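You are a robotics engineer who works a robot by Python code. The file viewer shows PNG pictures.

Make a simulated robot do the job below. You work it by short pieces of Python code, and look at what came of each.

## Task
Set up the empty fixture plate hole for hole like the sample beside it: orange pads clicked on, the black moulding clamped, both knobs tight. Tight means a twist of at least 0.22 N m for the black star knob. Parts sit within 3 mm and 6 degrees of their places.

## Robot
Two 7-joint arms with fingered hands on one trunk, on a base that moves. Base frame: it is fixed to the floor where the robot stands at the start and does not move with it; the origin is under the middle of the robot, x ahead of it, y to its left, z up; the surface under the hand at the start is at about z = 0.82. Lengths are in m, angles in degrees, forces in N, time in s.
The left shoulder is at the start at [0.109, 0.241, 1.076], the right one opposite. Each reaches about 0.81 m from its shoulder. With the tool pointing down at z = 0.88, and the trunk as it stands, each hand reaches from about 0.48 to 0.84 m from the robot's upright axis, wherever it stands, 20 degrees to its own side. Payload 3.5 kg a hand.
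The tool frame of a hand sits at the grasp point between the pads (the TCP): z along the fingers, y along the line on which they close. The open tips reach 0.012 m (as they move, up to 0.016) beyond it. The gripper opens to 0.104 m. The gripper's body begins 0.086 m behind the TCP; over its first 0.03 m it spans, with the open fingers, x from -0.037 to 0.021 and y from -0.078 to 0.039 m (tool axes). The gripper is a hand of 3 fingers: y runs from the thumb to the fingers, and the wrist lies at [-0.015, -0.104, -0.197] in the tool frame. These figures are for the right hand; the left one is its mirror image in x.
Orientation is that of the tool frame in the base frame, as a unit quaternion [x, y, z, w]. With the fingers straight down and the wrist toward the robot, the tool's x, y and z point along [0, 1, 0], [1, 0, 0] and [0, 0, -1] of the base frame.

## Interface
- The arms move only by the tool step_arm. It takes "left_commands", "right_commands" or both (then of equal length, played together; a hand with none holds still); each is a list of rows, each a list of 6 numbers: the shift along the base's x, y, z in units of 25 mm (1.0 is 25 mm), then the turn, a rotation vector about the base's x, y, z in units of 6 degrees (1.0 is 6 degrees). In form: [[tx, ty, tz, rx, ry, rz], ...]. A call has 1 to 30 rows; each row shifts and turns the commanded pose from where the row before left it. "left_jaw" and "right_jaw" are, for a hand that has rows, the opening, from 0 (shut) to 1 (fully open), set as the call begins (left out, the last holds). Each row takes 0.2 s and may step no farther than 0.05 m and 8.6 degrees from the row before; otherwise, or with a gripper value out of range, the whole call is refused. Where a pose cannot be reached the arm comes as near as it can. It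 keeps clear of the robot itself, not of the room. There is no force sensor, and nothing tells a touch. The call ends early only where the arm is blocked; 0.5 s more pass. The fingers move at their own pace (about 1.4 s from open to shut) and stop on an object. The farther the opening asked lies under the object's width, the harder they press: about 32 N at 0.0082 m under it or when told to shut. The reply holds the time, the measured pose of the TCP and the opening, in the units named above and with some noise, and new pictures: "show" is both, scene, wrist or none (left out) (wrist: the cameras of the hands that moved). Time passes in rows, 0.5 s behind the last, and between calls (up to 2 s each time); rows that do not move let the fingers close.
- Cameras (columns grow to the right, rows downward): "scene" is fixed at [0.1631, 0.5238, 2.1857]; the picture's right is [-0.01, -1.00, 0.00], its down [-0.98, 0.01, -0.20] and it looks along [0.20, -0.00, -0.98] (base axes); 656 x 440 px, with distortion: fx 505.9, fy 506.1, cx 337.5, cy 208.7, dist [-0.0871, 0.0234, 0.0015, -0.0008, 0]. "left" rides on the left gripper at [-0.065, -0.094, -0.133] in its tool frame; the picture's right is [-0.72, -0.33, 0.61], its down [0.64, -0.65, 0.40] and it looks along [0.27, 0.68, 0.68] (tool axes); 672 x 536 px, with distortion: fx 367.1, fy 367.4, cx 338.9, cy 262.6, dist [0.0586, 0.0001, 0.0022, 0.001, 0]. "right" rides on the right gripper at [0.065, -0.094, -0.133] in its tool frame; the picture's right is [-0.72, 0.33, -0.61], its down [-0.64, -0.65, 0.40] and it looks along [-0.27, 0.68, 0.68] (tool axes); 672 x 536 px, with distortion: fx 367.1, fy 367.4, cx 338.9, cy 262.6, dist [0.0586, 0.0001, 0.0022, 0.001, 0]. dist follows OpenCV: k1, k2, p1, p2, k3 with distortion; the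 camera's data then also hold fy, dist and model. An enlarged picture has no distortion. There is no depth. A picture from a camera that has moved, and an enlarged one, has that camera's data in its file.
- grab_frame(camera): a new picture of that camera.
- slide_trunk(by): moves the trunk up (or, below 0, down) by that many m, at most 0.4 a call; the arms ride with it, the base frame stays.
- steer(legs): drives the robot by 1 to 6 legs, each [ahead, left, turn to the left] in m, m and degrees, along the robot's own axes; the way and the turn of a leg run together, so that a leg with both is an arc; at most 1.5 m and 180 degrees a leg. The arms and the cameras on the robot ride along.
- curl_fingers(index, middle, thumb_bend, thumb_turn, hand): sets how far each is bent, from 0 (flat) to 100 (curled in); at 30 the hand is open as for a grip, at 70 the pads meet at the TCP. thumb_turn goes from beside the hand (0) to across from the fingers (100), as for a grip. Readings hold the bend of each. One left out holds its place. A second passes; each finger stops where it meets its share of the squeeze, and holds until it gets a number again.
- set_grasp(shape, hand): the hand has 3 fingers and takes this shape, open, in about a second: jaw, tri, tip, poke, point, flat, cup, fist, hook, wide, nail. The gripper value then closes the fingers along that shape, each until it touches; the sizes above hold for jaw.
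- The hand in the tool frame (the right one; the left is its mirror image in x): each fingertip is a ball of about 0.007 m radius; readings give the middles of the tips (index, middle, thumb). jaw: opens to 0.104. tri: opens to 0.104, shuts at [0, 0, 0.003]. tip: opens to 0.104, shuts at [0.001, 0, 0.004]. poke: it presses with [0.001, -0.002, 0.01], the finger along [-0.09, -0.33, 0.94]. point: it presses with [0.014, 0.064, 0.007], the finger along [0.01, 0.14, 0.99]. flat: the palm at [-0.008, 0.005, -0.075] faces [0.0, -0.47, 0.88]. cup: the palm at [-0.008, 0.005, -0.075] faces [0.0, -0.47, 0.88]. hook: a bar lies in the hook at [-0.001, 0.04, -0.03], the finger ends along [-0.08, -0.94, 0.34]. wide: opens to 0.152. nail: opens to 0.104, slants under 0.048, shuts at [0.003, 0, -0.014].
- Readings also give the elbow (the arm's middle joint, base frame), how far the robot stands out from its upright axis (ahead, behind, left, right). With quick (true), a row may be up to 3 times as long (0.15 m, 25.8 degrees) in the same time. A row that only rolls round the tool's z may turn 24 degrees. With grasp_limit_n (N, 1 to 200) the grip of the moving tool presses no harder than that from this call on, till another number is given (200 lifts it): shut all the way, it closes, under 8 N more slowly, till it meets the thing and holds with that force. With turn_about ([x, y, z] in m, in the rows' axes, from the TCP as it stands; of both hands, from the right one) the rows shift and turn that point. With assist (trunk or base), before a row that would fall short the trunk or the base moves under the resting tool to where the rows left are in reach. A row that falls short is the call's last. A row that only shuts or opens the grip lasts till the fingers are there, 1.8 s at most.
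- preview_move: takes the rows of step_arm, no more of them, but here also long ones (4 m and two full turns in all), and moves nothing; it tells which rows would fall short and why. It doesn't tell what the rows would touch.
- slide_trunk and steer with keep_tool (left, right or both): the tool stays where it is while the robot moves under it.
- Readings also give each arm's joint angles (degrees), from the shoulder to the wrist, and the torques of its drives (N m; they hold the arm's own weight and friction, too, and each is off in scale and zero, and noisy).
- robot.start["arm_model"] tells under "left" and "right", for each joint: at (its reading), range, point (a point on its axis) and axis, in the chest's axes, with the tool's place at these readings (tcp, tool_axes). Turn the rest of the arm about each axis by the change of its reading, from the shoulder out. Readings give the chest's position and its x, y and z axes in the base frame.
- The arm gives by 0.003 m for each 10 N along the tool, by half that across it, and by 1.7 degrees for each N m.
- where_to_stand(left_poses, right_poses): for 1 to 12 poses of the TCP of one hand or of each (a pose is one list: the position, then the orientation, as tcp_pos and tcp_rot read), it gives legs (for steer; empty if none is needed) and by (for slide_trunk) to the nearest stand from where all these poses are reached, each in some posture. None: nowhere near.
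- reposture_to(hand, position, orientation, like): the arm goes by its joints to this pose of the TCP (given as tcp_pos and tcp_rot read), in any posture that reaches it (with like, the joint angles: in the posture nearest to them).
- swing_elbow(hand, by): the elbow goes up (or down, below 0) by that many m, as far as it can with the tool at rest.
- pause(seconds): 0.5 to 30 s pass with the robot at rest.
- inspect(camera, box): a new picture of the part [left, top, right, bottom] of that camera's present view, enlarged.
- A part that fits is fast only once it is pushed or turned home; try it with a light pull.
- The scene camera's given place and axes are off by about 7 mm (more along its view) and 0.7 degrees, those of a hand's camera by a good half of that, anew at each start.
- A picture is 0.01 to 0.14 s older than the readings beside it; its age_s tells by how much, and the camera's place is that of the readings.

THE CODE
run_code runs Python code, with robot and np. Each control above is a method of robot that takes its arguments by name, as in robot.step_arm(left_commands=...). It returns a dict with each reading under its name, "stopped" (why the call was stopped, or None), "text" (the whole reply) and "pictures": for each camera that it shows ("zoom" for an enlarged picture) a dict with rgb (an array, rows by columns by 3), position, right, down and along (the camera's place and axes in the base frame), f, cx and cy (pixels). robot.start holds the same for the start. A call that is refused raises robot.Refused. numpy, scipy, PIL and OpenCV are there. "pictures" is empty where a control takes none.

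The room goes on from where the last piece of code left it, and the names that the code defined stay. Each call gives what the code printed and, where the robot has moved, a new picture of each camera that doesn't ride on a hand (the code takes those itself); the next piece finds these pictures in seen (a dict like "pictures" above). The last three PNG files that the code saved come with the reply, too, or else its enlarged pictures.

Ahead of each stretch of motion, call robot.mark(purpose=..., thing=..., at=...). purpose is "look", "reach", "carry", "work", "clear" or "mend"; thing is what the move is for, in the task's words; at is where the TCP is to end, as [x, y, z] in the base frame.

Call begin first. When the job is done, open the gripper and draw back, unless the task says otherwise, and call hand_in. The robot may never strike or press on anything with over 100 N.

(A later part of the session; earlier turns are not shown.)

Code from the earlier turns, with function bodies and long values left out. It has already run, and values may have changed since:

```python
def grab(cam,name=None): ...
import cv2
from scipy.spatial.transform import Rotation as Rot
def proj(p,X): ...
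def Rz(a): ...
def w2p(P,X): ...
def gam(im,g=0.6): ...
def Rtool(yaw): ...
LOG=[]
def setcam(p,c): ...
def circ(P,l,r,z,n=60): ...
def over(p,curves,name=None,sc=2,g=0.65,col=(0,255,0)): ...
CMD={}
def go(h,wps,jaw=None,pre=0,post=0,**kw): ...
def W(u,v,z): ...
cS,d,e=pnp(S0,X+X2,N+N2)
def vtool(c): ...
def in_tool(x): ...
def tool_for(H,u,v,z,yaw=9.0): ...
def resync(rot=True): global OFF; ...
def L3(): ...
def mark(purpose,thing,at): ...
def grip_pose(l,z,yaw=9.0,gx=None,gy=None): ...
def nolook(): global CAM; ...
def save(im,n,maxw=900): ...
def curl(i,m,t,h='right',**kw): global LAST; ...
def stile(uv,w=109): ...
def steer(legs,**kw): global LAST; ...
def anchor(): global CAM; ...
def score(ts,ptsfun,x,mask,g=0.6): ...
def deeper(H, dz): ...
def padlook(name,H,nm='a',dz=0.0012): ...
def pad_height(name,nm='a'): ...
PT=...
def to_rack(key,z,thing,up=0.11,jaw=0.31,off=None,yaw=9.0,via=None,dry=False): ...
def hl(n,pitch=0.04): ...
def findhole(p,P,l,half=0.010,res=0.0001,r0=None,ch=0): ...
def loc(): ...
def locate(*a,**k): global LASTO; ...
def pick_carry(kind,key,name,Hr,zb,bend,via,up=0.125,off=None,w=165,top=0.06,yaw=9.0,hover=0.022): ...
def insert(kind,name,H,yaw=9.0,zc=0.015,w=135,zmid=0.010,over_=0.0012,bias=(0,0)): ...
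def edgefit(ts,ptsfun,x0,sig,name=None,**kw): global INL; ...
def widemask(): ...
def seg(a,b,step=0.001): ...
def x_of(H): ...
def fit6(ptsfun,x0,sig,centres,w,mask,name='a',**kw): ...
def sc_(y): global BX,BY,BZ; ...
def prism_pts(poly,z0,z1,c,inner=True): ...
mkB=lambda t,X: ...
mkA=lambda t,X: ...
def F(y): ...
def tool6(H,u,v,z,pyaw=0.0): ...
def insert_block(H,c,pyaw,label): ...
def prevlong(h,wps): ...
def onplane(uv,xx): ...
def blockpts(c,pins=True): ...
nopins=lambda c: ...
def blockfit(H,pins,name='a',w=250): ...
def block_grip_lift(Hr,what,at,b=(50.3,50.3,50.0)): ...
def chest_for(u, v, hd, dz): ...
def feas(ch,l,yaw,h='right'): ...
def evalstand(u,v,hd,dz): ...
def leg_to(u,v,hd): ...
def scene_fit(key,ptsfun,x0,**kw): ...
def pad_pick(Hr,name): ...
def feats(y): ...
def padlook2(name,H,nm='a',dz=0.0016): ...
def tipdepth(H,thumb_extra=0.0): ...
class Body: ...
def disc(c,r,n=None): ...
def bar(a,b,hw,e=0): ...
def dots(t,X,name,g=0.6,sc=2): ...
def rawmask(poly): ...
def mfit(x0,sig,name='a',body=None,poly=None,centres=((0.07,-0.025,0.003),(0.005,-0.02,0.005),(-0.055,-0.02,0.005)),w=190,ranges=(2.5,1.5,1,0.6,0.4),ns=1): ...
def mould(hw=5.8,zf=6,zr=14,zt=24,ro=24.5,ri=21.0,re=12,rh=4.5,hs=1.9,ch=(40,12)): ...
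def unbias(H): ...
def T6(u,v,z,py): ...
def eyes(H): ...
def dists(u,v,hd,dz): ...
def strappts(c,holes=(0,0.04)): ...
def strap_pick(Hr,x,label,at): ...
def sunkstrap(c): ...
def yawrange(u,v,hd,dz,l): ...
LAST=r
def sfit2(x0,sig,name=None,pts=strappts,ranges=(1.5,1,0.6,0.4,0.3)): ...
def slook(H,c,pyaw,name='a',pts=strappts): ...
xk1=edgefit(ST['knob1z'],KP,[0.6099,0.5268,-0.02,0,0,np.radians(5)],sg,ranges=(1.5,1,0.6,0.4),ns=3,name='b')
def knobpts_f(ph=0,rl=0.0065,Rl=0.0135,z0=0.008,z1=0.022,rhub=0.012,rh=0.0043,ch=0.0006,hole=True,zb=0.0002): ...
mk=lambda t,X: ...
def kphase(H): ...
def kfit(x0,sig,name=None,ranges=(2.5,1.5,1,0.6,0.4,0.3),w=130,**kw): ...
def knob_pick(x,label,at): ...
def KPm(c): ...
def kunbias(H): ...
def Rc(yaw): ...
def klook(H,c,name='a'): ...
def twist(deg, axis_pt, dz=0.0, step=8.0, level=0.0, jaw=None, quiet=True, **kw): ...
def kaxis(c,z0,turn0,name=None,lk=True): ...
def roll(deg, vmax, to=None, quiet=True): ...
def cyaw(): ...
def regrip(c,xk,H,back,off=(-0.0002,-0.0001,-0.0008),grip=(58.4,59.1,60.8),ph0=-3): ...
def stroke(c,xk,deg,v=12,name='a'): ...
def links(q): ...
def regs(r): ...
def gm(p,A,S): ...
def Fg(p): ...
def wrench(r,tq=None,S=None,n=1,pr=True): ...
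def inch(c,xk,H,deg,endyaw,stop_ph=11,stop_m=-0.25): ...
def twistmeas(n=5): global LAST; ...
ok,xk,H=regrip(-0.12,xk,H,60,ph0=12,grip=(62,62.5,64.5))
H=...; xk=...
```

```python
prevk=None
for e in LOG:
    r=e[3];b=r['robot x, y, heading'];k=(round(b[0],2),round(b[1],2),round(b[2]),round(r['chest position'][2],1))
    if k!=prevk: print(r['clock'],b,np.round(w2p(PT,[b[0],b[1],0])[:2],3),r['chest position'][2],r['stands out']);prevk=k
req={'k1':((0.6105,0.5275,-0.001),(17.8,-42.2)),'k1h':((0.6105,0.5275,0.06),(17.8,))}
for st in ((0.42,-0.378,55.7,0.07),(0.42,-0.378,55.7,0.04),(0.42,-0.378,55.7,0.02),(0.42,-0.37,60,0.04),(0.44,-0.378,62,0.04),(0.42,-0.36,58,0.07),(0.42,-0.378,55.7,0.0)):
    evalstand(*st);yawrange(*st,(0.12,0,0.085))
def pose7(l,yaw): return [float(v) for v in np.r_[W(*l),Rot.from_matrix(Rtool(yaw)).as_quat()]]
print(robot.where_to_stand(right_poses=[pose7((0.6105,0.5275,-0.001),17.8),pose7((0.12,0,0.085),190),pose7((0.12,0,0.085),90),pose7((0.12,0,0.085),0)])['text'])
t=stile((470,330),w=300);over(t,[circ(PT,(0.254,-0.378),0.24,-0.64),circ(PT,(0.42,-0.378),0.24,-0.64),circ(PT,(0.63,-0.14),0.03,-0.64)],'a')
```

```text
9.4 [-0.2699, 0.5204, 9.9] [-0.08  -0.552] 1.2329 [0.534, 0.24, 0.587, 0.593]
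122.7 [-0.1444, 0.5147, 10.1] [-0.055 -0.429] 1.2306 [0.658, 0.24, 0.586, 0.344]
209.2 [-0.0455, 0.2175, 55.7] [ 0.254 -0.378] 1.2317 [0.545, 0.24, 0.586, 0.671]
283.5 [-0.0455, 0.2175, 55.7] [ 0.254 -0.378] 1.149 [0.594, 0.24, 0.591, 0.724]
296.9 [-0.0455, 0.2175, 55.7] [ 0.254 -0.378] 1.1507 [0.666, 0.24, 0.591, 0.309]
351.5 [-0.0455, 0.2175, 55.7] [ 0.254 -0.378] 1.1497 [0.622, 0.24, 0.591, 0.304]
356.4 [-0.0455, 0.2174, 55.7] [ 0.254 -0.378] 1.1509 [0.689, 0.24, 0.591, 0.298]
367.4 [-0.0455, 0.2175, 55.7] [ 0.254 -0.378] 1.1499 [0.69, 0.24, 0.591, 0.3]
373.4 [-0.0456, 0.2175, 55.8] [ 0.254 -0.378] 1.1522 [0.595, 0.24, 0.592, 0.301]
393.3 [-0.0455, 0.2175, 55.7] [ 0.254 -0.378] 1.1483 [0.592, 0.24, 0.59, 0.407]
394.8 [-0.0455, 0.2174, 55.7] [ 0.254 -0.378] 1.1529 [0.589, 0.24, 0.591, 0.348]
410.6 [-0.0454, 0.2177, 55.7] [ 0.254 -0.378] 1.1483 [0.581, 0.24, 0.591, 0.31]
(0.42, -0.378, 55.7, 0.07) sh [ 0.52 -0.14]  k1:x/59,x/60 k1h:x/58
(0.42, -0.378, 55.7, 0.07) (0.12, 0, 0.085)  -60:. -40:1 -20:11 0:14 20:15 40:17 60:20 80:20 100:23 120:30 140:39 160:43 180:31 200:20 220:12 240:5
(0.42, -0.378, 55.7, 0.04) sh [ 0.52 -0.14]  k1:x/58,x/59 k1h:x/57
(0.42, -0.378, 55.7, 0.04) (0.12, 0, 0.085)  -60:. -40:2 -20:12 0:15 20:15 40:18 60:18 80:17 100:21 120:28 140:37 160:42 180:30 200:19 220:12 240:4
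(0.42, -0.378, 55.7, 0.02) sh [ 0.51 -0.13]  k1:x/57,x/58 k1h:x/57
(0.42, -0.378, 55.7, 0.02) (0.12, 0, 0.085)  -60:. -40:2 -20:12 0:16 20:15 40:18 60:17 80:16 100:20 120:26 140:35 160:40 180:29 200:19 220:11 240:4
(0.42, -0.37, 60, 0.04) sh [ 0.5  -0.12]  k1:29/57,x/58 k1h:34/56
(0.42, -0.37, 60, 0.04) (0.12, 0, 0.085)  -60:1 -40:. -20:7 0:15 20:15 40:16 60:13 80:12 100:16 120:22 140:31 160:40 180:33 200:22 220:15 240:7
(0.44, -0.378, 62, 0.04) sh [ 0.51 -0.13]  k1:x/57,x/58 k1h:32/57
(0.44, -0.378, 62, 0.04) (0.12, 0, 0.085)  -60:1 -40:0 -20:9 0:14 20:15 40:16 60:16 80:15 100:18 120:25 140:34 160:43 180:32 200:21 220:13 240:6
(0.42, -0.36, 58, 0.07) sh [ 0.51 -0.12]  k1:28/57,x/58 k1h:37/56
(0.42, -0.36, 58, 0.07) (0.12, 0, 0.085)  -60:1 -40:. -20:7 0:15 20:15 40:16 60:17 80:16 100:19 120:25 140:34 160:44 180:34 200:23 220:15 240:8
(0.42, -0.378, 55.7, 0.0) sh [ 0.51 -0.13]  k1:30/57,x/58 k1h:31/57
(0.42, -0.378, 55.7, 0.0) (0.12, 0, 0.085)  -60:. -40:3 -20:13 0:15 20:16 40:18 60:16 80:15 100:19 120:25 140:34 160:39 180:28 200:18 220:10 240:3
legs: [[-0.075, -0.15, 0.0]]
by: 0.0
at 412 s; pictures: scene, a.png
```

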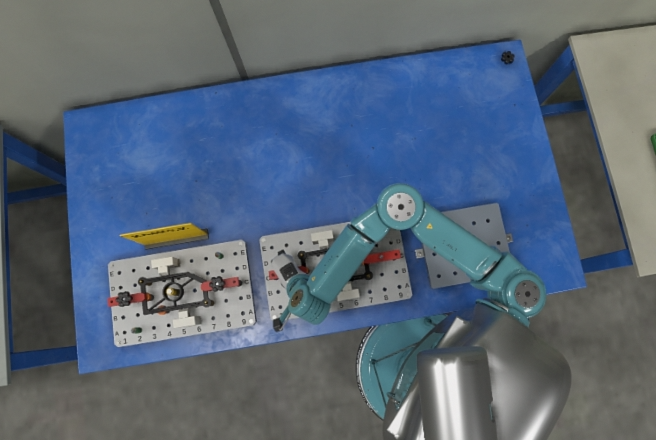

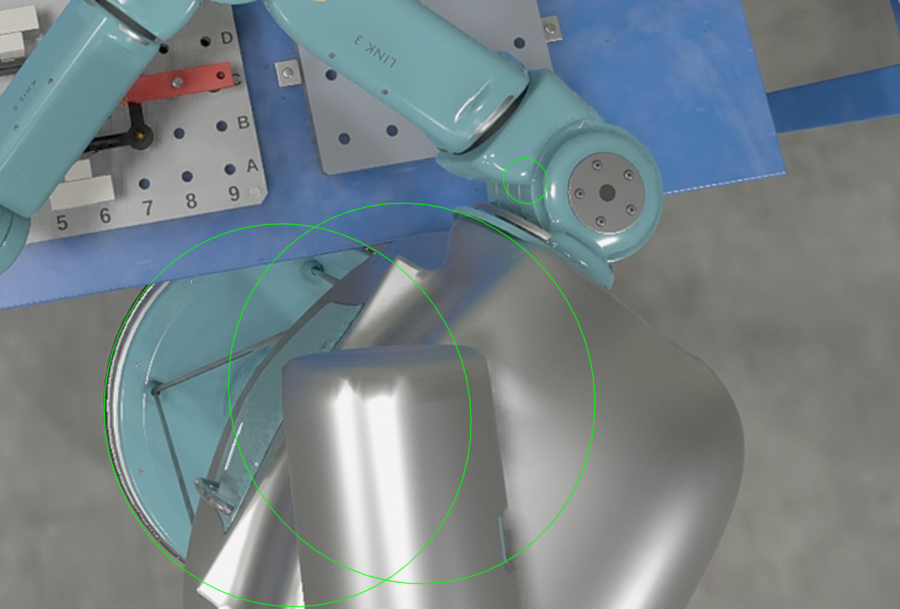

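```python
for st in ((0.43,-0.368,60,0.07),(0.43,-0.368,60,0.04)): evalstand(*st)
l=L3();mark('clear','black star knob on C2',W(l[0],l[1],0.12))
curl(49.5,49.5,50.5)
xk,H=kaxis(-0.12,xk[2],np.degrees(xk[5]),name=None);XC2=xk.copy()
wps=[(W(l[0],l[1],0.112),None,0.02),(W(-0.08,0.05,0.132),28,0.04),(W(0.30,0.38,0.115),15,0.045)]
prevlong('right',wps)
go('right',wps[:1],quiet=True)
mark('reach','black star knob for C8',W(xk1[0],xk1[1],-0.0015))
go('right',wps[1:])
r=steer([leg_to(0.43,-0.368,60)])
```

```text
(0.43, -0.368, 60, 0.07) sh [ 0.51 -0.13]  k1:x/57,x/58 k1h:33/57
(0.43, -0.368, 60, 0.04) sh [ 0.51 -0.12]  k1:33/56,x/57 k1h:38/56
t 413.3 tcp(plate) mm [-121.4   -1.    81. ] read-cmd mm [-1.1  1.  -0.1] deg [-0.04  0.16  0.67] w 0.0537
   tips [[0.0054, 0.0343, 0.0041], [-0.0103, 0.0341, 0.0041], [0.0012, -0.0344, 0.003]] q [108.1, 7.6, -104.1, 95.6, 63.1, -92.0, 116.0] tq [12.93, 0.23, 5.6, -0.73, -0.54, -0.22, -0.04] chestz 1.1499
   bend [49.0, 49.0, 49.0, 99.0] None
6 holes d [ 1.05 -1.64 -0.25] [-0.013  0.044  0.041] e mm 0.015 r 5.24
visual tcp(plate) mm [-120.61   -1.06   80.93] ypr [29.67  0.14 -0.01] vis-cmd(plate) mm [-0.41 -0.96 -0.17]
fit mm [-120.03    0.08   63.45] tilt deg [   -0.07    -0.   -1326.31] inl 0.63 176 sd [0.05 0.12 0.15] [0.11 0.11 0.17]
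knob z 63.45 turn -1326.3 phase -27.0 in tool [-0.94  0.91 17.48] bend [49.0, 49.0, 49.0]
every row is in reach
right fingertips at the last pose, as now bent (base frame): [[0.74, 0.307, 0.951], [0.745, 0.291, 0.951], [0.675, 0.284, 0.952]]
t 417.4 tcp(plate) mm [299.  383.2 118. ] read-cmd mm [3.  1.5 3. ] deg [0.16 0.02 0.69] w 0.0533
   tips [[0.0054, 0.0343, 0.0041], [-0.0103, 0.0341, 0.0041], [0.0012, -0.0347, 0.0036]] q [116.1, 89.0, -104.6, 97.7, 61.2, -67.7, 54.5] tq [5.84, -2.66, 6.4, 0.15, -0.44, 0.41, 0.01] chestz 1.1502
steer None base [-0.0035, 0.0467, 60.6] plate-frame [ 0.4295 -0.3632] chest [0.0266, 0.0996, 1.15] [0.538, 0.24, 0.591, 0.642]
anchored tcp(plate) [414.6 394.8 118.5] [20.22 -0.09 -0.  ]
at 419 s; pictures: scene, 1942_zoom.png, 1943_zoom.png, 1945_zoom.png
```

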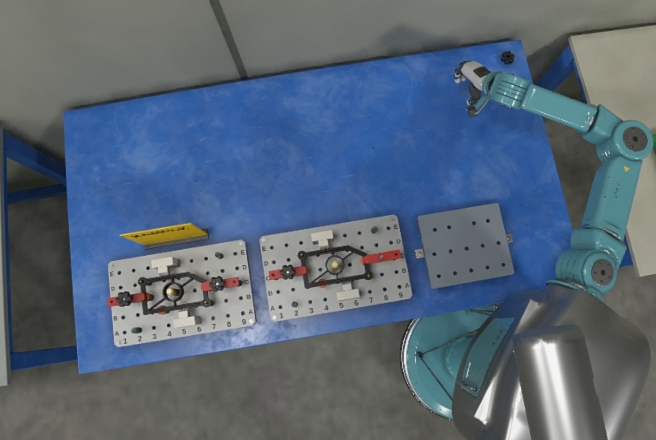

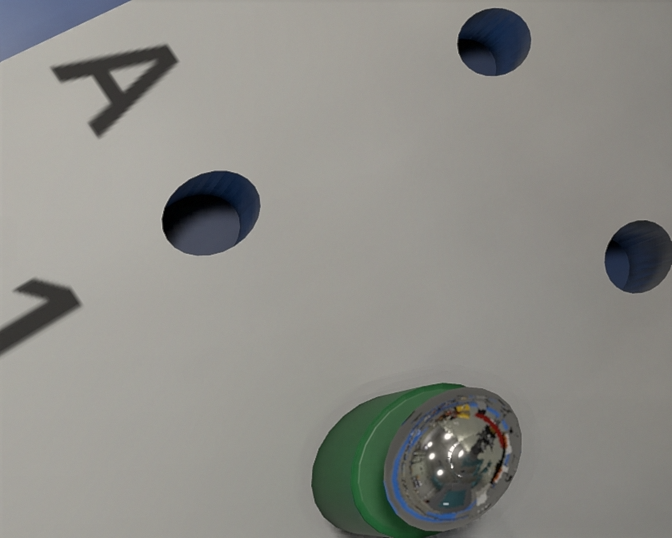

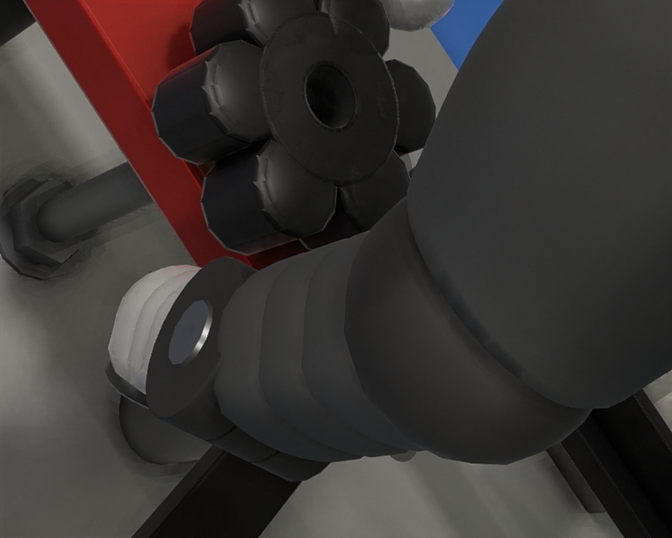

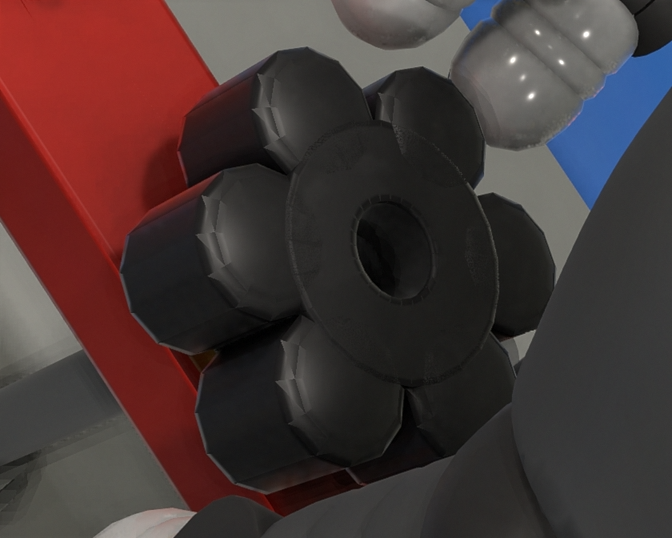

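```python
yk=np.degrees(xk1[5])+90+3-81-0.5;pg,Rg=grip_pose([xk1[0]-0.001,xk1[1]+0.001],0.023,yk,gx=-0.0003,gy=0)
wps=[(W(xk1[0]-0.025,xk1[1]-0.017,0.065),yk,0.04),(pg+[0,0,0.02],Rg,0.03),(pg,Rg,0.015)]
p=W(0.12,0,0.085)
prevlong('right',wps+[(pg-[0,0,0.026],None),(pg+[0,0,0.03],None),(W(0.40,0.28,0.13),100),(W(0.16,0.05,0.13),190),(p,210),(p,150),(p,90),(p,30),(p,0),(p,-25)])
```

```text
every row is in reach
right fingertips at the last pose, as now bent (base frame): [[0.34, 0.401, 0.92], [0.333, 0.385, 0.92], [0.276, 0.426, 0.922]]
at 419 s; pictures: scene
```

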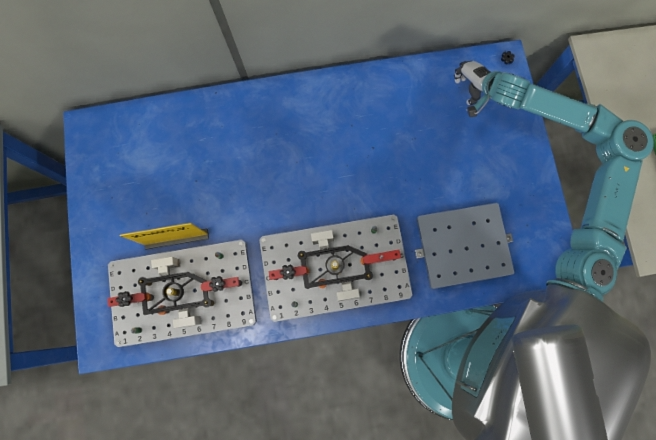

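```python
f=setcam(grab('scene'),cS);im=cv2.resize(gam(f['rgb'],0.7)[0:220],None,fx=1.7,fy=1.7,interpolation=cv2.INTER_CUBIC)
for v,col in ((0.58,(255,0,0)),(0.65,(0,255,0)),(0.72,(255,255,0))):
    X=np.array([[*W(u,v,0)[:2],0] for u in np.linspace(-1.3,1.6,30)]);uv=(proj(f,X)+0.5)*1.7-0.5;cv2.polylines(im,[np.round(uv).astype(np.int32)],False,col,1,cv2.LINE_AA)
X=np.array([W(u,0.575,-0.02) for u in np.linspace(-0.6,0.7,30)]);cv2.polylines(im,[np.round((proj(f,X)+0.5)*1.7-0.5).astype(np.int32)],False,(255,0,255),1,cv2.LINE_AA)
save(im,'a',maxw=1200)
fr=grab('right');save(gam(fr['rgb'],0.7),'b')
```

```text
at 419 s; pictures: a.png, b.png
```

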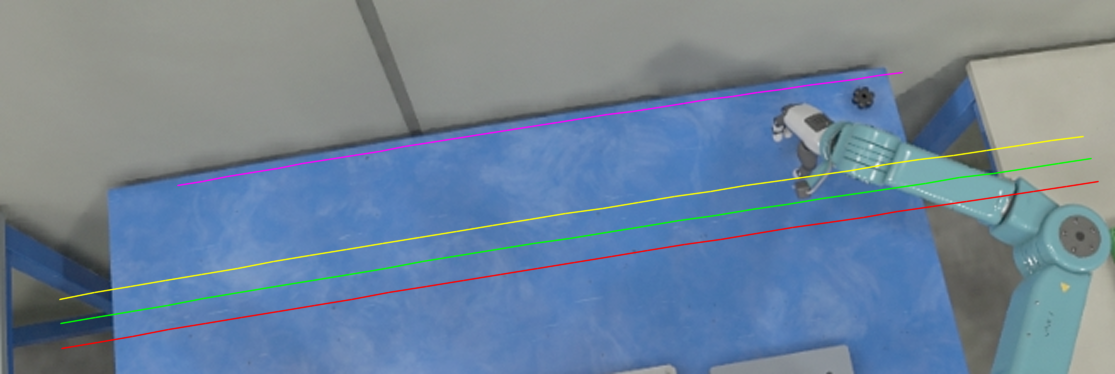

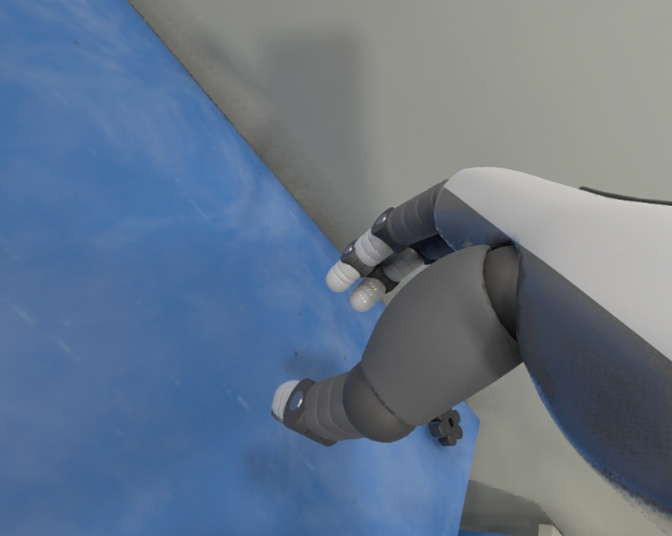

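```python
mark('reach','black star knob for C8',pg-[0,0,0.0245])
go('right',wps)
nolook();x=kfit(np.r_[xk1[0]-0.001,xk1[1]+0.001,-0.02,0,0,xk1[5]],(0.005,0.005,0.0007,0.003,0.003,0.05),name='a',ranges=(4,2.5,1.5,1,0.6,0.4,0.3),w=150);Hr=in_tool(x);print(kphase(Hr))
```

```text
t 421.4 tcp(plate) mm [608.9 527.2  23. ] read-cmd mm [-1.2  0.2  0. ] deg [0.16 0.02 0.25] w 0.0533
   tips [[0.0054, 0.0343, 0.0041], [-0.0103, 0.0341, 0.0041], [0.0012, -0.0347, 0.0036]] q [91.0, 78.9, -106.7, 34.5, 114.9, -37.5, -6.7] tq [7.08, 3.17, 3.09, -1.89, 0.05, 0.62, -0.01] chestz 1.1499
read tcp(plate) mm [608.26 526.51  22.99] ypr [17.44 -0.02  0.07] read-cmd(plate) [-0.99 -1.91 -0.01]
fit mm [608.47 530.01 -20.53] tilt deg [-0.27  0.17  5.08] inl 0.63 199 sd [0.08 0.18 0.24] [0.16 0.16 0.15]
in tool mm [-0.77  3.42 43.52] axis [-0.0024  0.0047 -1.    ]
-3.3567463646265736
at 421 s; pictures: scene, a.png
```

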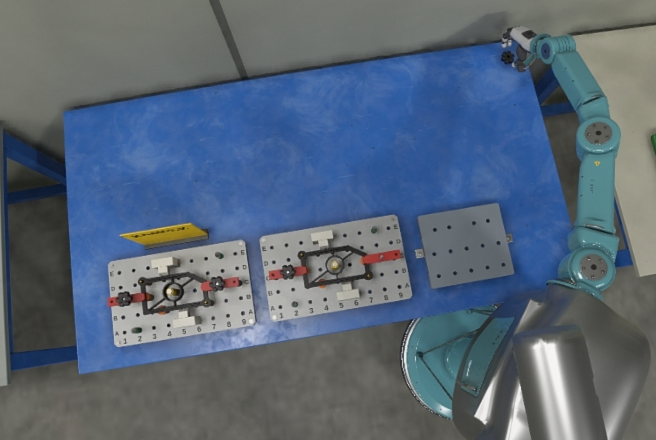

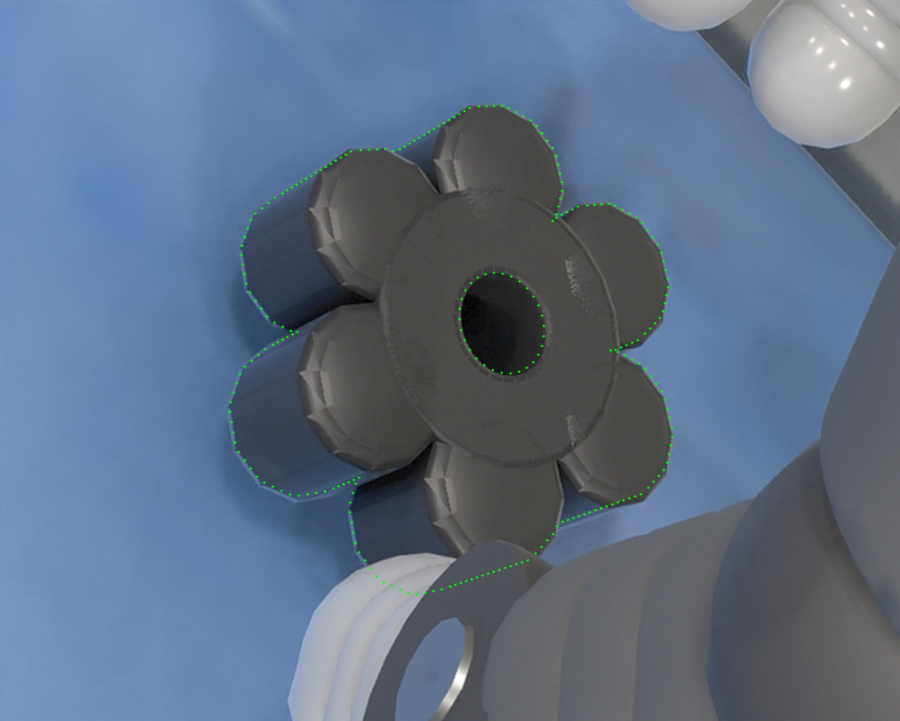

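```python
x[2]=-0.02
H=knob_pick(x,'black star knob onto the stud in C8',W(0.12,0,0.087))
```

```text
fit mm [608.36 529.71 -20.22] tilt deg [-0.55  0.36  5.03] inl 0.68 198 sd [0.07 0.15 0.2 ] [0.16 0.15 0.14]
in tool mm [-0.61  3.14 43.21] axis [-0.0064  0.0089 -0.9999]
phase -3.411850787123086
read tcp(plate) mm [609.   531.05  -0.26] ypr [17.02 -0.02  0.06] read-cmd(plate) [ 0.38 -0.27  1.14]
fit mm [608.26 530.17 -20.42] tilt deg [-0.83  0.52  5.16] inl 0.73 189 sd [0.07 0.16 0.19] [0.15 0.15 0.15]
in tool mm [ 0.83 -0.77 20.15] axis [-0.0099  0.0135 -0.9999]
phase -2.859968655620193
read tcp(plate) mm [606.53 530.6   -2.1 ] ypr [17.01 -0.02  0.08] read-cmd(plate) [-0.58  0.47  0.66]
fit mm [608.2  530.85 -20.39] tilt deg [-1.02  0.6   5.01] inl 0.76 181 sd [0.08 0.17 0.19] [0.15 0.15 0.16]
in tool mm [-1.72  0.01 18.28] axis [-0.0114  0.0164 -0.9998]
t 424.5 tcp(plate) mm [606.9 530.7  -2.4] read-cmd mm [0.5 0.3 0.4] deg [0.16 0.02 0.25] w 0.031
   tips [[0.0052, 0.0256, 0.0043], [-0.0109, 0.0246, 0.0051], [0.0034, -0.0212, 0.0038]] q [82.7, 74.6, -103.9, 27.5, 123.6, -35.6, -12.0] tq [6.94, 5.18, 2.92, -2.62, 0.19, 0.61, 0.0] chestz 1.1499
   bend [56.0, 58.0, 59.0, 100.0] None
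t 425.6 tcp(plate) mm [609.  530.9  47.6] read-cmd mm [ 1.  -1.8  0.4] deg [-0.02  0.16  0.25] w 0.0309
   tips [[0.0052, 0.0256, 0.0043], [-0.0118, 0.0235, 0.0038], [0.0024, -0.0213, 0.0038]] q [95.2, 79.7, -104.4, 34.7, 108.4, -41.6, -4.6] tq [6.72, 1.96, 3.92, -1.08, 0.11, 0.57, -0.02] chestz 1.1499
read tcp(plate) mm [608.93 530.63  46.85] ypr [17.01  0.05  0.02] read-cmd(plate) [ 1.82  0.5  -0.39]
fit mm [609.72 531.54  30.6 ] tilt deg [-2.08  1.76 -0.07] inl 0.73 153 sd [0.13 0.31 0.3 ] [0.33 0.3  0.2 ]
in tool mm [-0.92  0.81 16.25] axis [-0.0351  0.0309 -0.9989]
phase -8.110529401582937
at 426 s; pictures: scene, a.png, b.png
```

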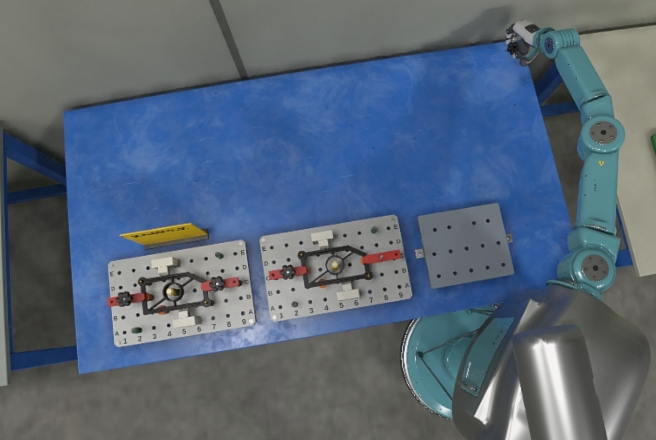

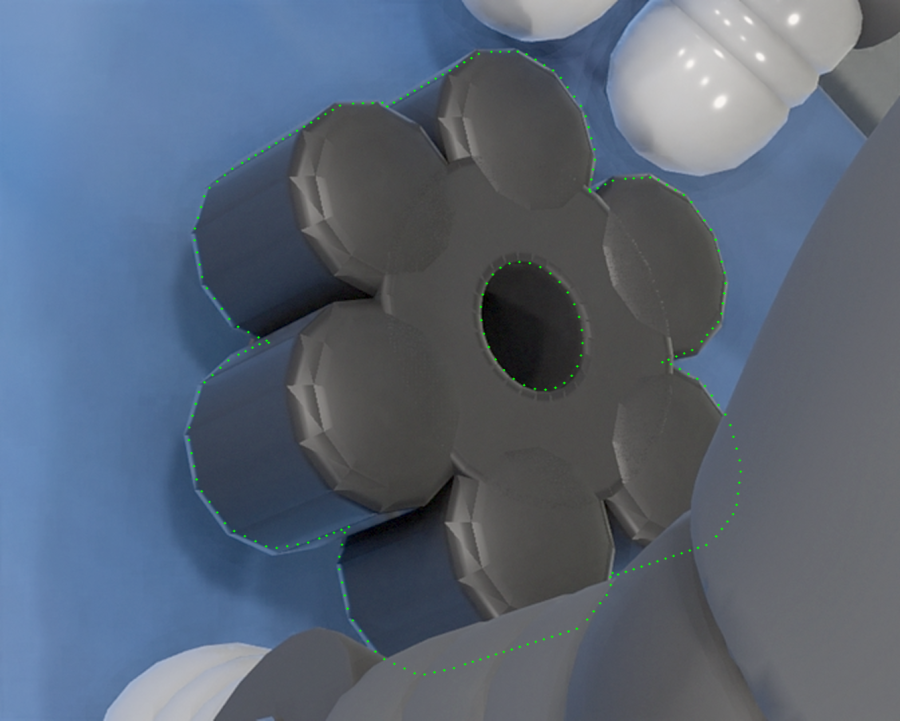

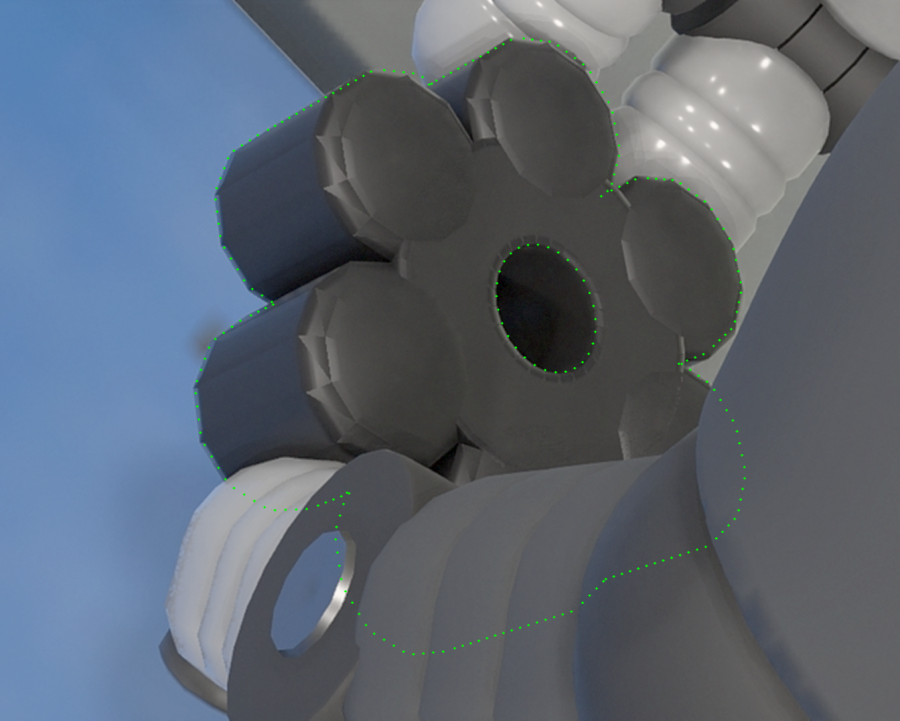

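```python
H=deeper(kunbias(H),0.0006);print(H[0]*1000,H[1][:,2])
CMD['right']=list(vtool(CAM));l=L3()
Y0=228
pe,Re=tool_for(H,0.12,0,0.087,Y0);le=w2p(PT,pe)
wps=[(W(l[0]-0.03,l[1]-0.04,0.095),Rc(26),0.04),(W(0.40,0.29,0.13),Rc(110),0.045),(W(0.17,0.06,0.13),Rc(212),0.045),(W(le[0],le[1],0.12),Re,0.025),(pe,Re,0.008)]
p=W(0.12,0,0.085)
for ymax in (228,236,244): print(ymax,end=' ');prevlong('right',wps+[(p,ymax),(p,170),(p,110),(p,50),(p,0),(p,-18)])
```

```text
[-1.559   1.862  16.8645] [-0.0151 -0.0051 -0.9999]
228 every row is in reach
right fingertips at the last pose, as now bent (base frame): [[0.331, 0.408, 0.921], [0.325, 0.392, 0.921], [0.287, 0.42, 0.922]]
236 every row is in reach
right fingertips at the last pose, as now bent (base frame): [[0.331, 0.408, 0.921], [0.325, 0.392, 0.921], [0.287, 0.42, 0.922]]
244 every row is in reach
right fingertips at the last pose, as now bent (base frame): [[0.331, 0.408, 0.921], [0.325, 0.392, 0.921], [0.287, 0.42, 0.922]]
at 426 s; pictures: scene
```

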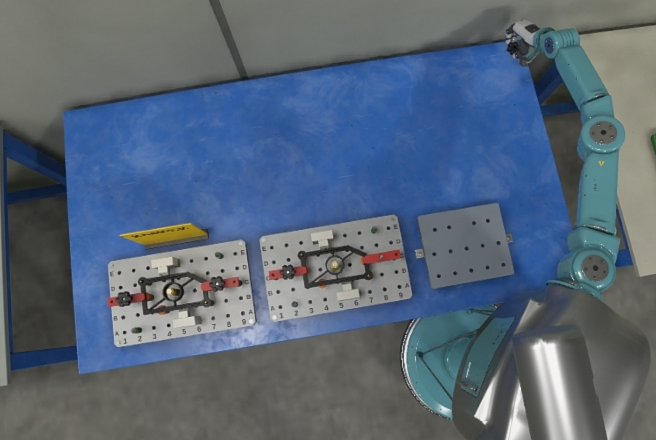

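```python
go('right',wps)
H2,e,en=klook(H,0.12)
```

```text
t 432.6 tcp(plate) mm [117.5   2.8 106.1] read-cmd mm [-0.2  2.8  2.3] deg [ 0.05 -0.16 -0.09] w 0.0307
   tips [[0.0052, 0.0256, 0.0043], [-0.012, 0.0237, 0.0039], [0.0022, -0.0204, 0.0031]] q [104.0, 16.5, -97.9, 68.0, 129.3, -100.7, -115.0] tq [13.86, -0.01, 4.86, -0.1, 0.52, -0.24, -0.03] chestz 1.1504
10 holes d [ 0.15 -0.99  0.44] [0.053 0.007 0.003] e mm 0.018 r 5.314
visual tcp(plate) mm [118.64   1.88 105.2 ] ypr [-132.09    0.34   -0.8 ] vis-cmd(plate) mm [-1.66 -0.64  1.35]
fit mm [118.04   1.23  89.27] tilt deg [   2.66    0.57 -150.27] inl 0.73 153 sd [0.12 0.33 0.32] [0.29 0.33 0.22]
in tool mm [-0.65  0.23 15.94] axis [-0.0354  0.0365 -0.9987]
knob base [-1.83  0.5  89.25] tilt [0.3 0.2] turn 29.7 phase -9.2 | nearest to the axis on the ray [-1.79 -0.11 88.56] [56.0, 57.0, 60.0, 100.0]
at 433 s; pictures: scene, a.png
```

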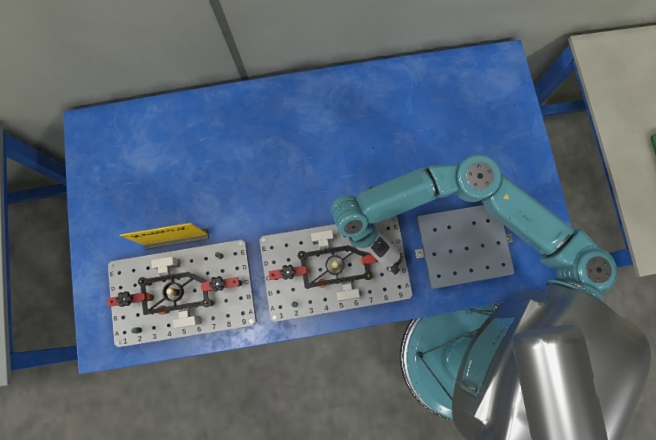

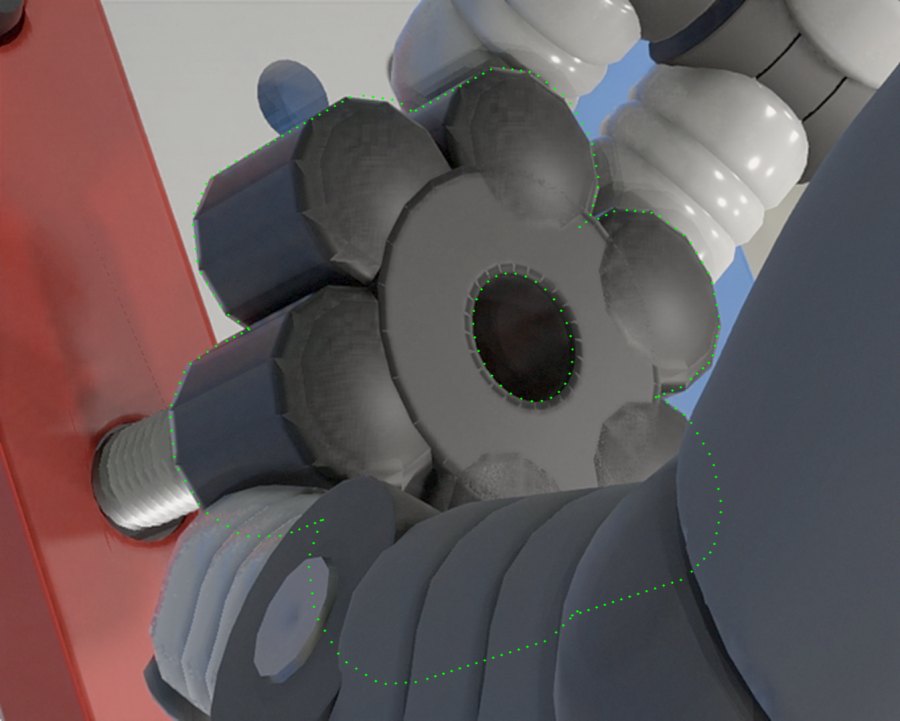

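```python
H=(deeper(H2,0.0005)[0],H[1])
resync();p1,R1=tool_for(H,0.12,0,0.0828,Y0)
go('right',[(p1,R1,0.002)],quiet=True)
H2,e,en=klook(H,0.12)
```

```text
OFF [12.85 -3.56  0.17]
9 holes d [ 0.26 -0.65 -0.86] [-0.031  0.015  0.051] e mm 0.012 r 5.335
visual tcp(plate) mm [121.48   2.69  99.86] ypr [-132.09    0.37   -0.82] vis-cmd(plate) mm [1.04 0.87 0.61]
fit mm [121.1    1.5   83.41] tilt deg [   2.51    0.23 -150.48] inl 0.72 155 sd [0.12 0.33 0.31] [0.29 0.34 0.22]
in tool mm [-0.81  0.79 16.46] axis [-0.0386  0.03   -0.9988]
knob base [ 1.23  0.77 83.39] tilt [ 0.2 -0.2] turn 29.5 phase -9.4 | nearest to the axis on the ray [ 1.27  0.08 82.61] [56.0, 57.0, 60.0, 100.0]
at 434 s; pictures: scene, a.png
```

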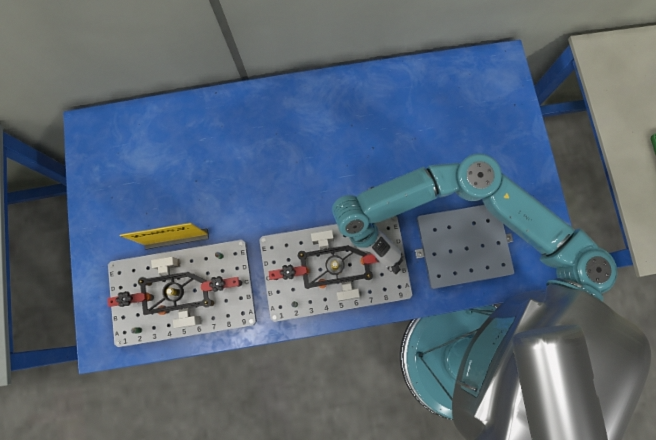

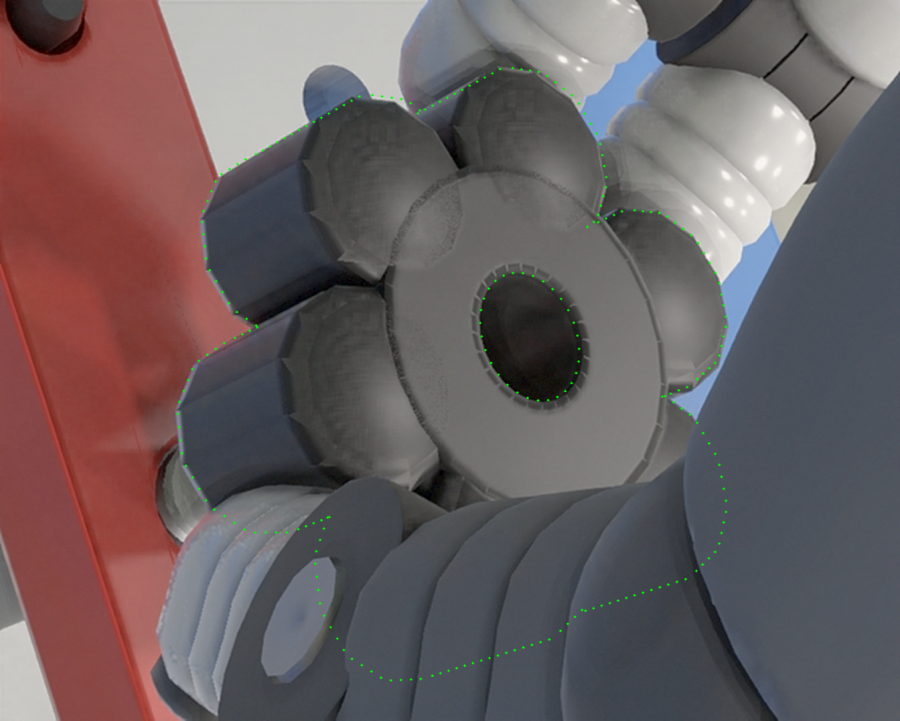

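```python
p0=CMD['right'][0];c=np.array([-0.0011,-0.0006])
go('right',[(p0+Rz(PT[3])@np.r_[c,-0.0012],None,0.002),(p0+Rz(PT[3])@np.r_[c,-0.006],None,0.002)])
H2,e,en=klook(H,0.12);w=wrench(LAST)
if e[2]<0.0792 and np.linalg.norm(en[:2])<0.0009:
    go('right',[(CMD['right'][0]+Rz(PT[3])@[-0.5*en[0],0,0.0700-en[2]],None,0.002)])
    H2,e,en=klook(H,0.12);w=wrench(LAST)
```

```text
t 434.8 tcp(plate) mm [118.9   2.3  93.6] read-cmd mm [1.  0.6 0.4] deg [ 0.05 -0.16 -0.09] w 0.0307
   tips [[0.0052, 0.0256, 0.0043], [-0.012, 0.0237, 0.0039], [0.0022, -0.0204, 0.0031]] q [102.6, 16.8, -98.0, 68.4, 128.1, -99.8, -115.4] tq [14.44, -0.11, 5.48, -0.27, 0.49, -0.23, -0.07] chestz 1.1504
9 holes d [ 0.65 -0.93 -0.71] [ 0.082 -0.019  0.047] e mm 0.01 r 5.336
visual tcp(plate) mm [120.34   2.4   92.39] ypr [-132.08    0.38   -0.8 ] vis-cmd(plate) mm [ 1.    1.17 -0.86]
fit mm [119.64   2.24  76.93] tilt deg [   2.82    0.82 -150.52] inl 0.78 150 sd [0.12 0.32 0.31] [0.27 0.33 0.22]
in tool mm [-0.43 -0.22 15.46] axis [-0.0337  0.0407 -0.9986]
knob base [-0.23  1.51 76.91] tilt [0.5 0.4] turn 29.5 phase -9.4 | nearest to the axis on the ray [-0.14 -0.01 75.18] [56.0, 57.0, 60.0, 100.0]
t 434.8 F(plate) [-0.3 -0.4  0.1] M [ 0.12 -0.02  0.07] sdMz 0.098 res [ 0.08 -0.34  0.16  0.17 -0.05  0.02 -0.02]
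t 435.8 tcp(plate) mm [119.    1.3  87.5] read-cmd mm [ 0.   0.5 -0.6] deg [ 0.05 -0.16 -0.09] w 0.0307
   tips [[0.0062, 0.0249, 0.0038], [-0.012, 0.0237, 0.0039], [0.0022, -0.0204, 0.0031]] q [102.0, 16.7, -98.0, 68.5, 127.7, -99.3, -115.4] tq [14.39, -0.77, 5.62, 0.14, 0.92, -0.12, -0.1] chestz 1.1504
10 holes d [-0.8  -0.75  0.37] [ 0.004  0.041 -0.029] e mm 0.02 r 5.35
visual tcp(plate) mm [120.3    1.37  87.16] ypr [-132.11    0.4    -0.73] vis-cmd(plate) mm [ 0.89  0.15 -0.91]
fit mm [119.77   2.01  72.  ] tilt deg [   3.44    0.34 -151.  ] inl 0.79 153 sd [0.11 0.31 0.29] [0.28 0.31 0.21]
in tool mm [ 0.18 -0.73 15.17] axis [-0.0459  0.0435 -0.998 ]
knob base [-0.11  1.28 71.97] tilt [ 1.1 -0.1] turn 29.0 phase -9.9 | nearest to the axis on the ray [-0.02 -0.   70.5 ] [56.0, 58.0, 60.0, 100.0]
t 435.8 F(plate) [-0.2 -2.2  0.3] M [ 0.07 -0.    0.05] sdMz 0.098 res [ 0.04 -0.96  0.29  0.54  0.37  0.13 -0.05]
at 436 s; pictures: scene, a.png
```

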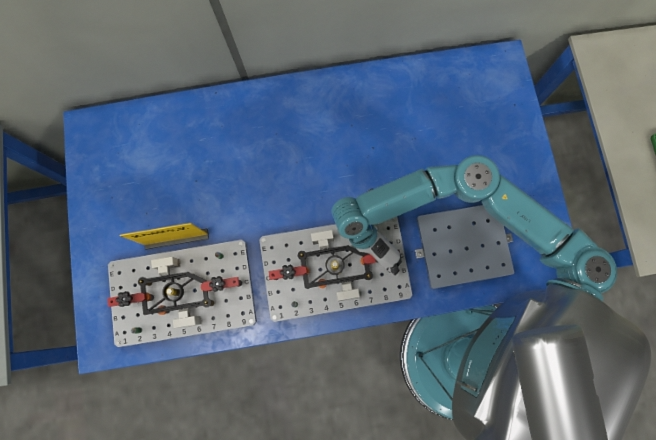

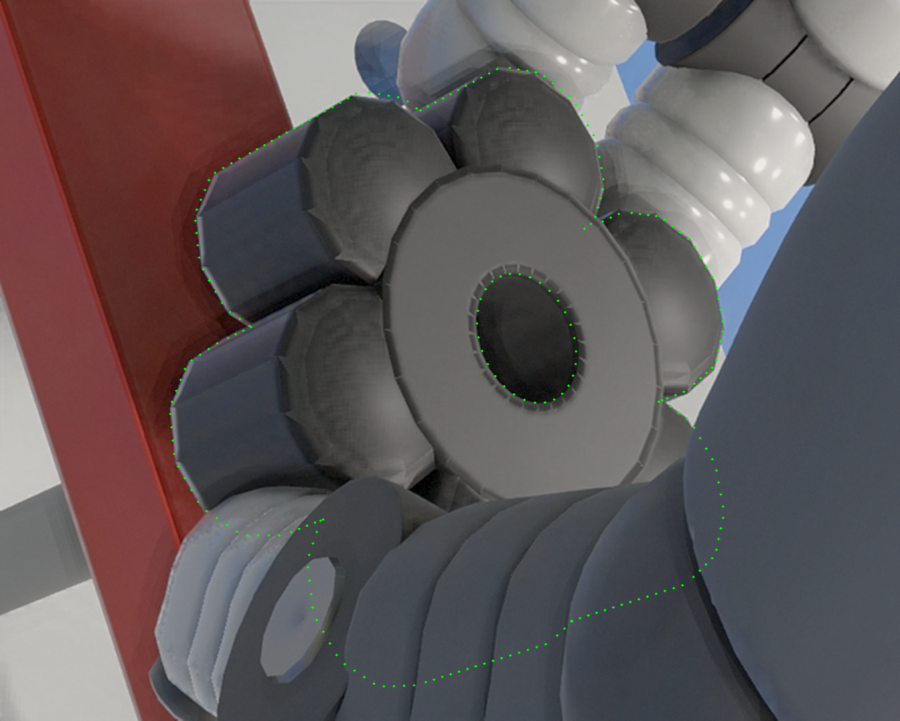

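```python
go('right',[(CMD['right'][0]+Rz(PT[3])@[0,0.0002,-0.0025],None,0.002)])
H2,e,en=klook(H,0.12);w=wrench(LAST)
xk,H=kaxis(0.12,en[2],np.degrees(x_of(H2)[5]),lk=False,name='b')
```

```text
t 436.6 tcp(plate) mm [118.7   1.4  86.2] read-cmd mm [-0.2  0.7  0.6] deg [-0.02 -0.01 -0.2 ] w 0.0321
   tips [[0.0062, 0.0249, 0.0038], [-0.0108, 0.0241, 0.004], [0.0021, -0.022, 0.0024]] q [101.8, 16.8, -98.0, 68.4, 127.6, -99.3, -115.6] tq [14.26, 0.53, 5.02, 0.16, 0.52, 0.17, -0.1] chestz 1.1505
13 holes d [ 0.23 -0.33  0.55] [ 0.118 -0.07   0.046] e mm 0.014 r 5.363
visual tcp(plate) mm [120.63   1.63  85.93] ypr [-132.08    0.28   -0.83] vis-cmd(plate) mm [1.22 0.2  0.37]
fit mm [120.02   2.2   70.66] tilt deg [   2.26   -0.18 -150.61] inl 0.81 154 sd [0.12 0.3  0.28] [0.28 0.33 0.21]
in tool mm [ 0.1  -0.76 15.28] axis [-0.0416  0.0238 -0.9989]
knob base [ 0.14  1.47 70.65] tilt [-0.1 -0.6] turn 29.4 phase -9.5 | nearest to the axis on the ray [ 0.24  0.02 68.99] [56.0, 57.0, 60.0, 100.0]
t 436.6 F(plate) [ 0.1 -0.9 -1.6] M [ 0.03  0.26 -0.11] sdMz 0.098 res [-0.1   0.29 -0.3   0.55 -0.02  0.43 -0.05]
fit mm [120.21   0.02  68.67] tilt deg [   0.01    0.05 -150.87] inl 0.7 159 sd [0.05 0.12 0.14] [0.11 0.11 0.15]
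knob z 68.67 turn -150.9 phase -9.8 in tool [-1.09  1.07 17.27] bend [56.0, 57.0, 60.0]
at 437 s; pictures: scene, a.png, b.png
```

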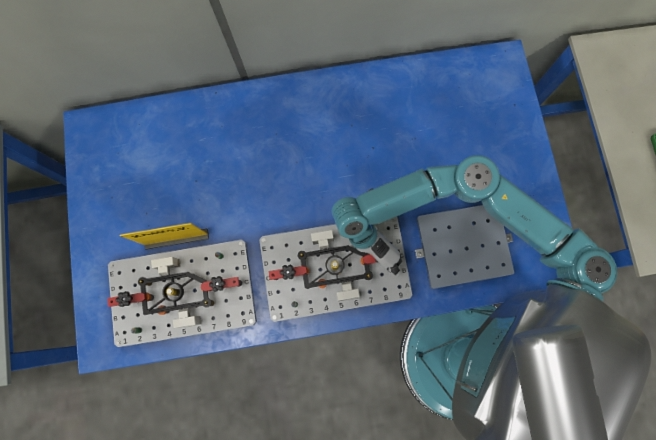

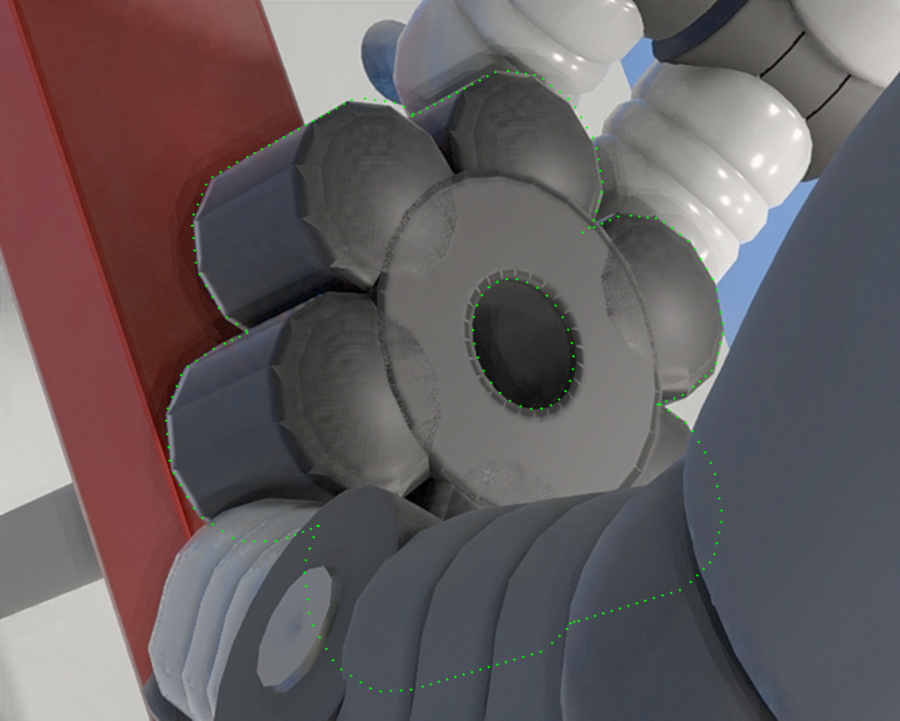

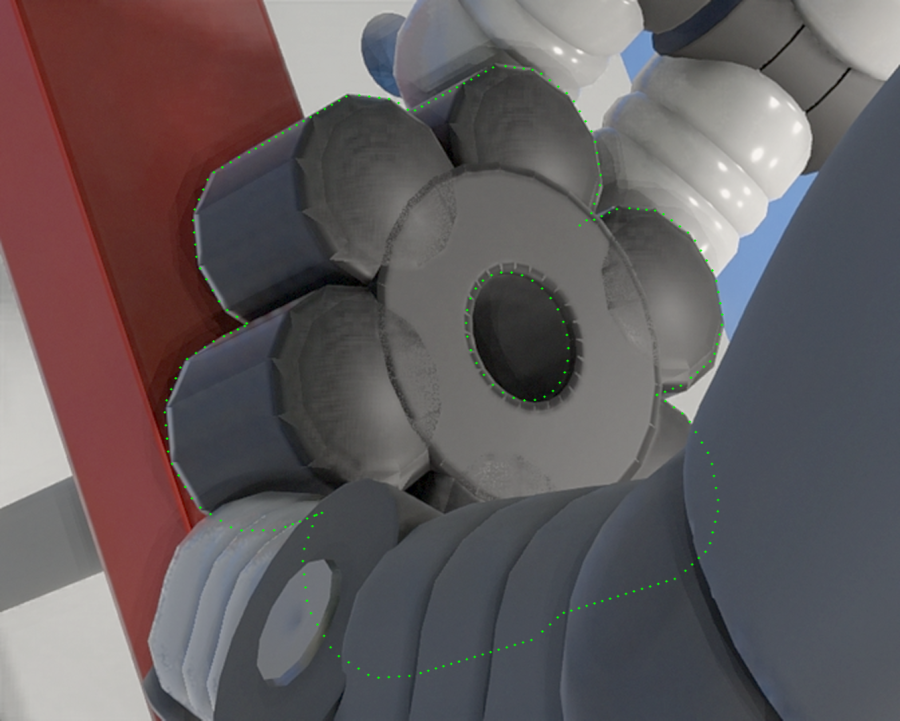

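```python
mark('work','screw the black star knob down on C8',W(0.12,0,0.082))
l=L3();roll(-240,10,to=W(0.1195,0.0002,l[2]-0.0004),quiet=False)
xk,H=kaxis(0.12,xk[2]-0.0008,np.degrees(xk[5])-240+10,name='a');w=wrench(LAST);print(cyaw())
```

```text
t 442.1 tcp(plate) mm [121.2  -1.6  84.1] read-cmd mm [-1.5 -2.  -1.1] deg [0.11 0.23 0.23] w 0.0298
   tips [[0.0051, 0.0233, 0.0055], [-0.0105, 0.0231, 0.0023], [0.0004, -0.0218, 0.003]] q [114.2, 8.5, -109.9, 99.6, 88.4, -105.0, 159.5] tq [14.06, 1.18, 4.93, -2.59, -1.39, -0.53, 0.17] chestz 1.1494
7 holes d [-0.25 -0.35 -0.31] [-0.006  0.088  0.138] e mm 0.017 r 5.292
visual tcp(plate) mm [121.34  -1.85  84.26] ypr [-11.74   0.22   0.17] vis-cmd(plate) mm [ 1.84 -2.05 -0.91]
fit mm [119.84   0.19  67.93] tilt deg [  -0.06    0.03 -375.44] inl 0.76 169 sd [0.09 0.09 0.15] [0.11 0.11 0.15]
knob z 67.93 turn -375.4 phase 5.3 in tool [ 2.08  1.44 16.33] bend [57.0, 59.0, 58.0]
t 442.1 F(plate) [-4.3  2.8  0.4] M [ 0.17 -0.09 -0.05] sdMz 0.111 res [ 1.62  0.15 -0.21 -1.43 -1.15 -0.06  0.22]
-11.999999999999991
at 442 s; pictures: scene, a.png
```

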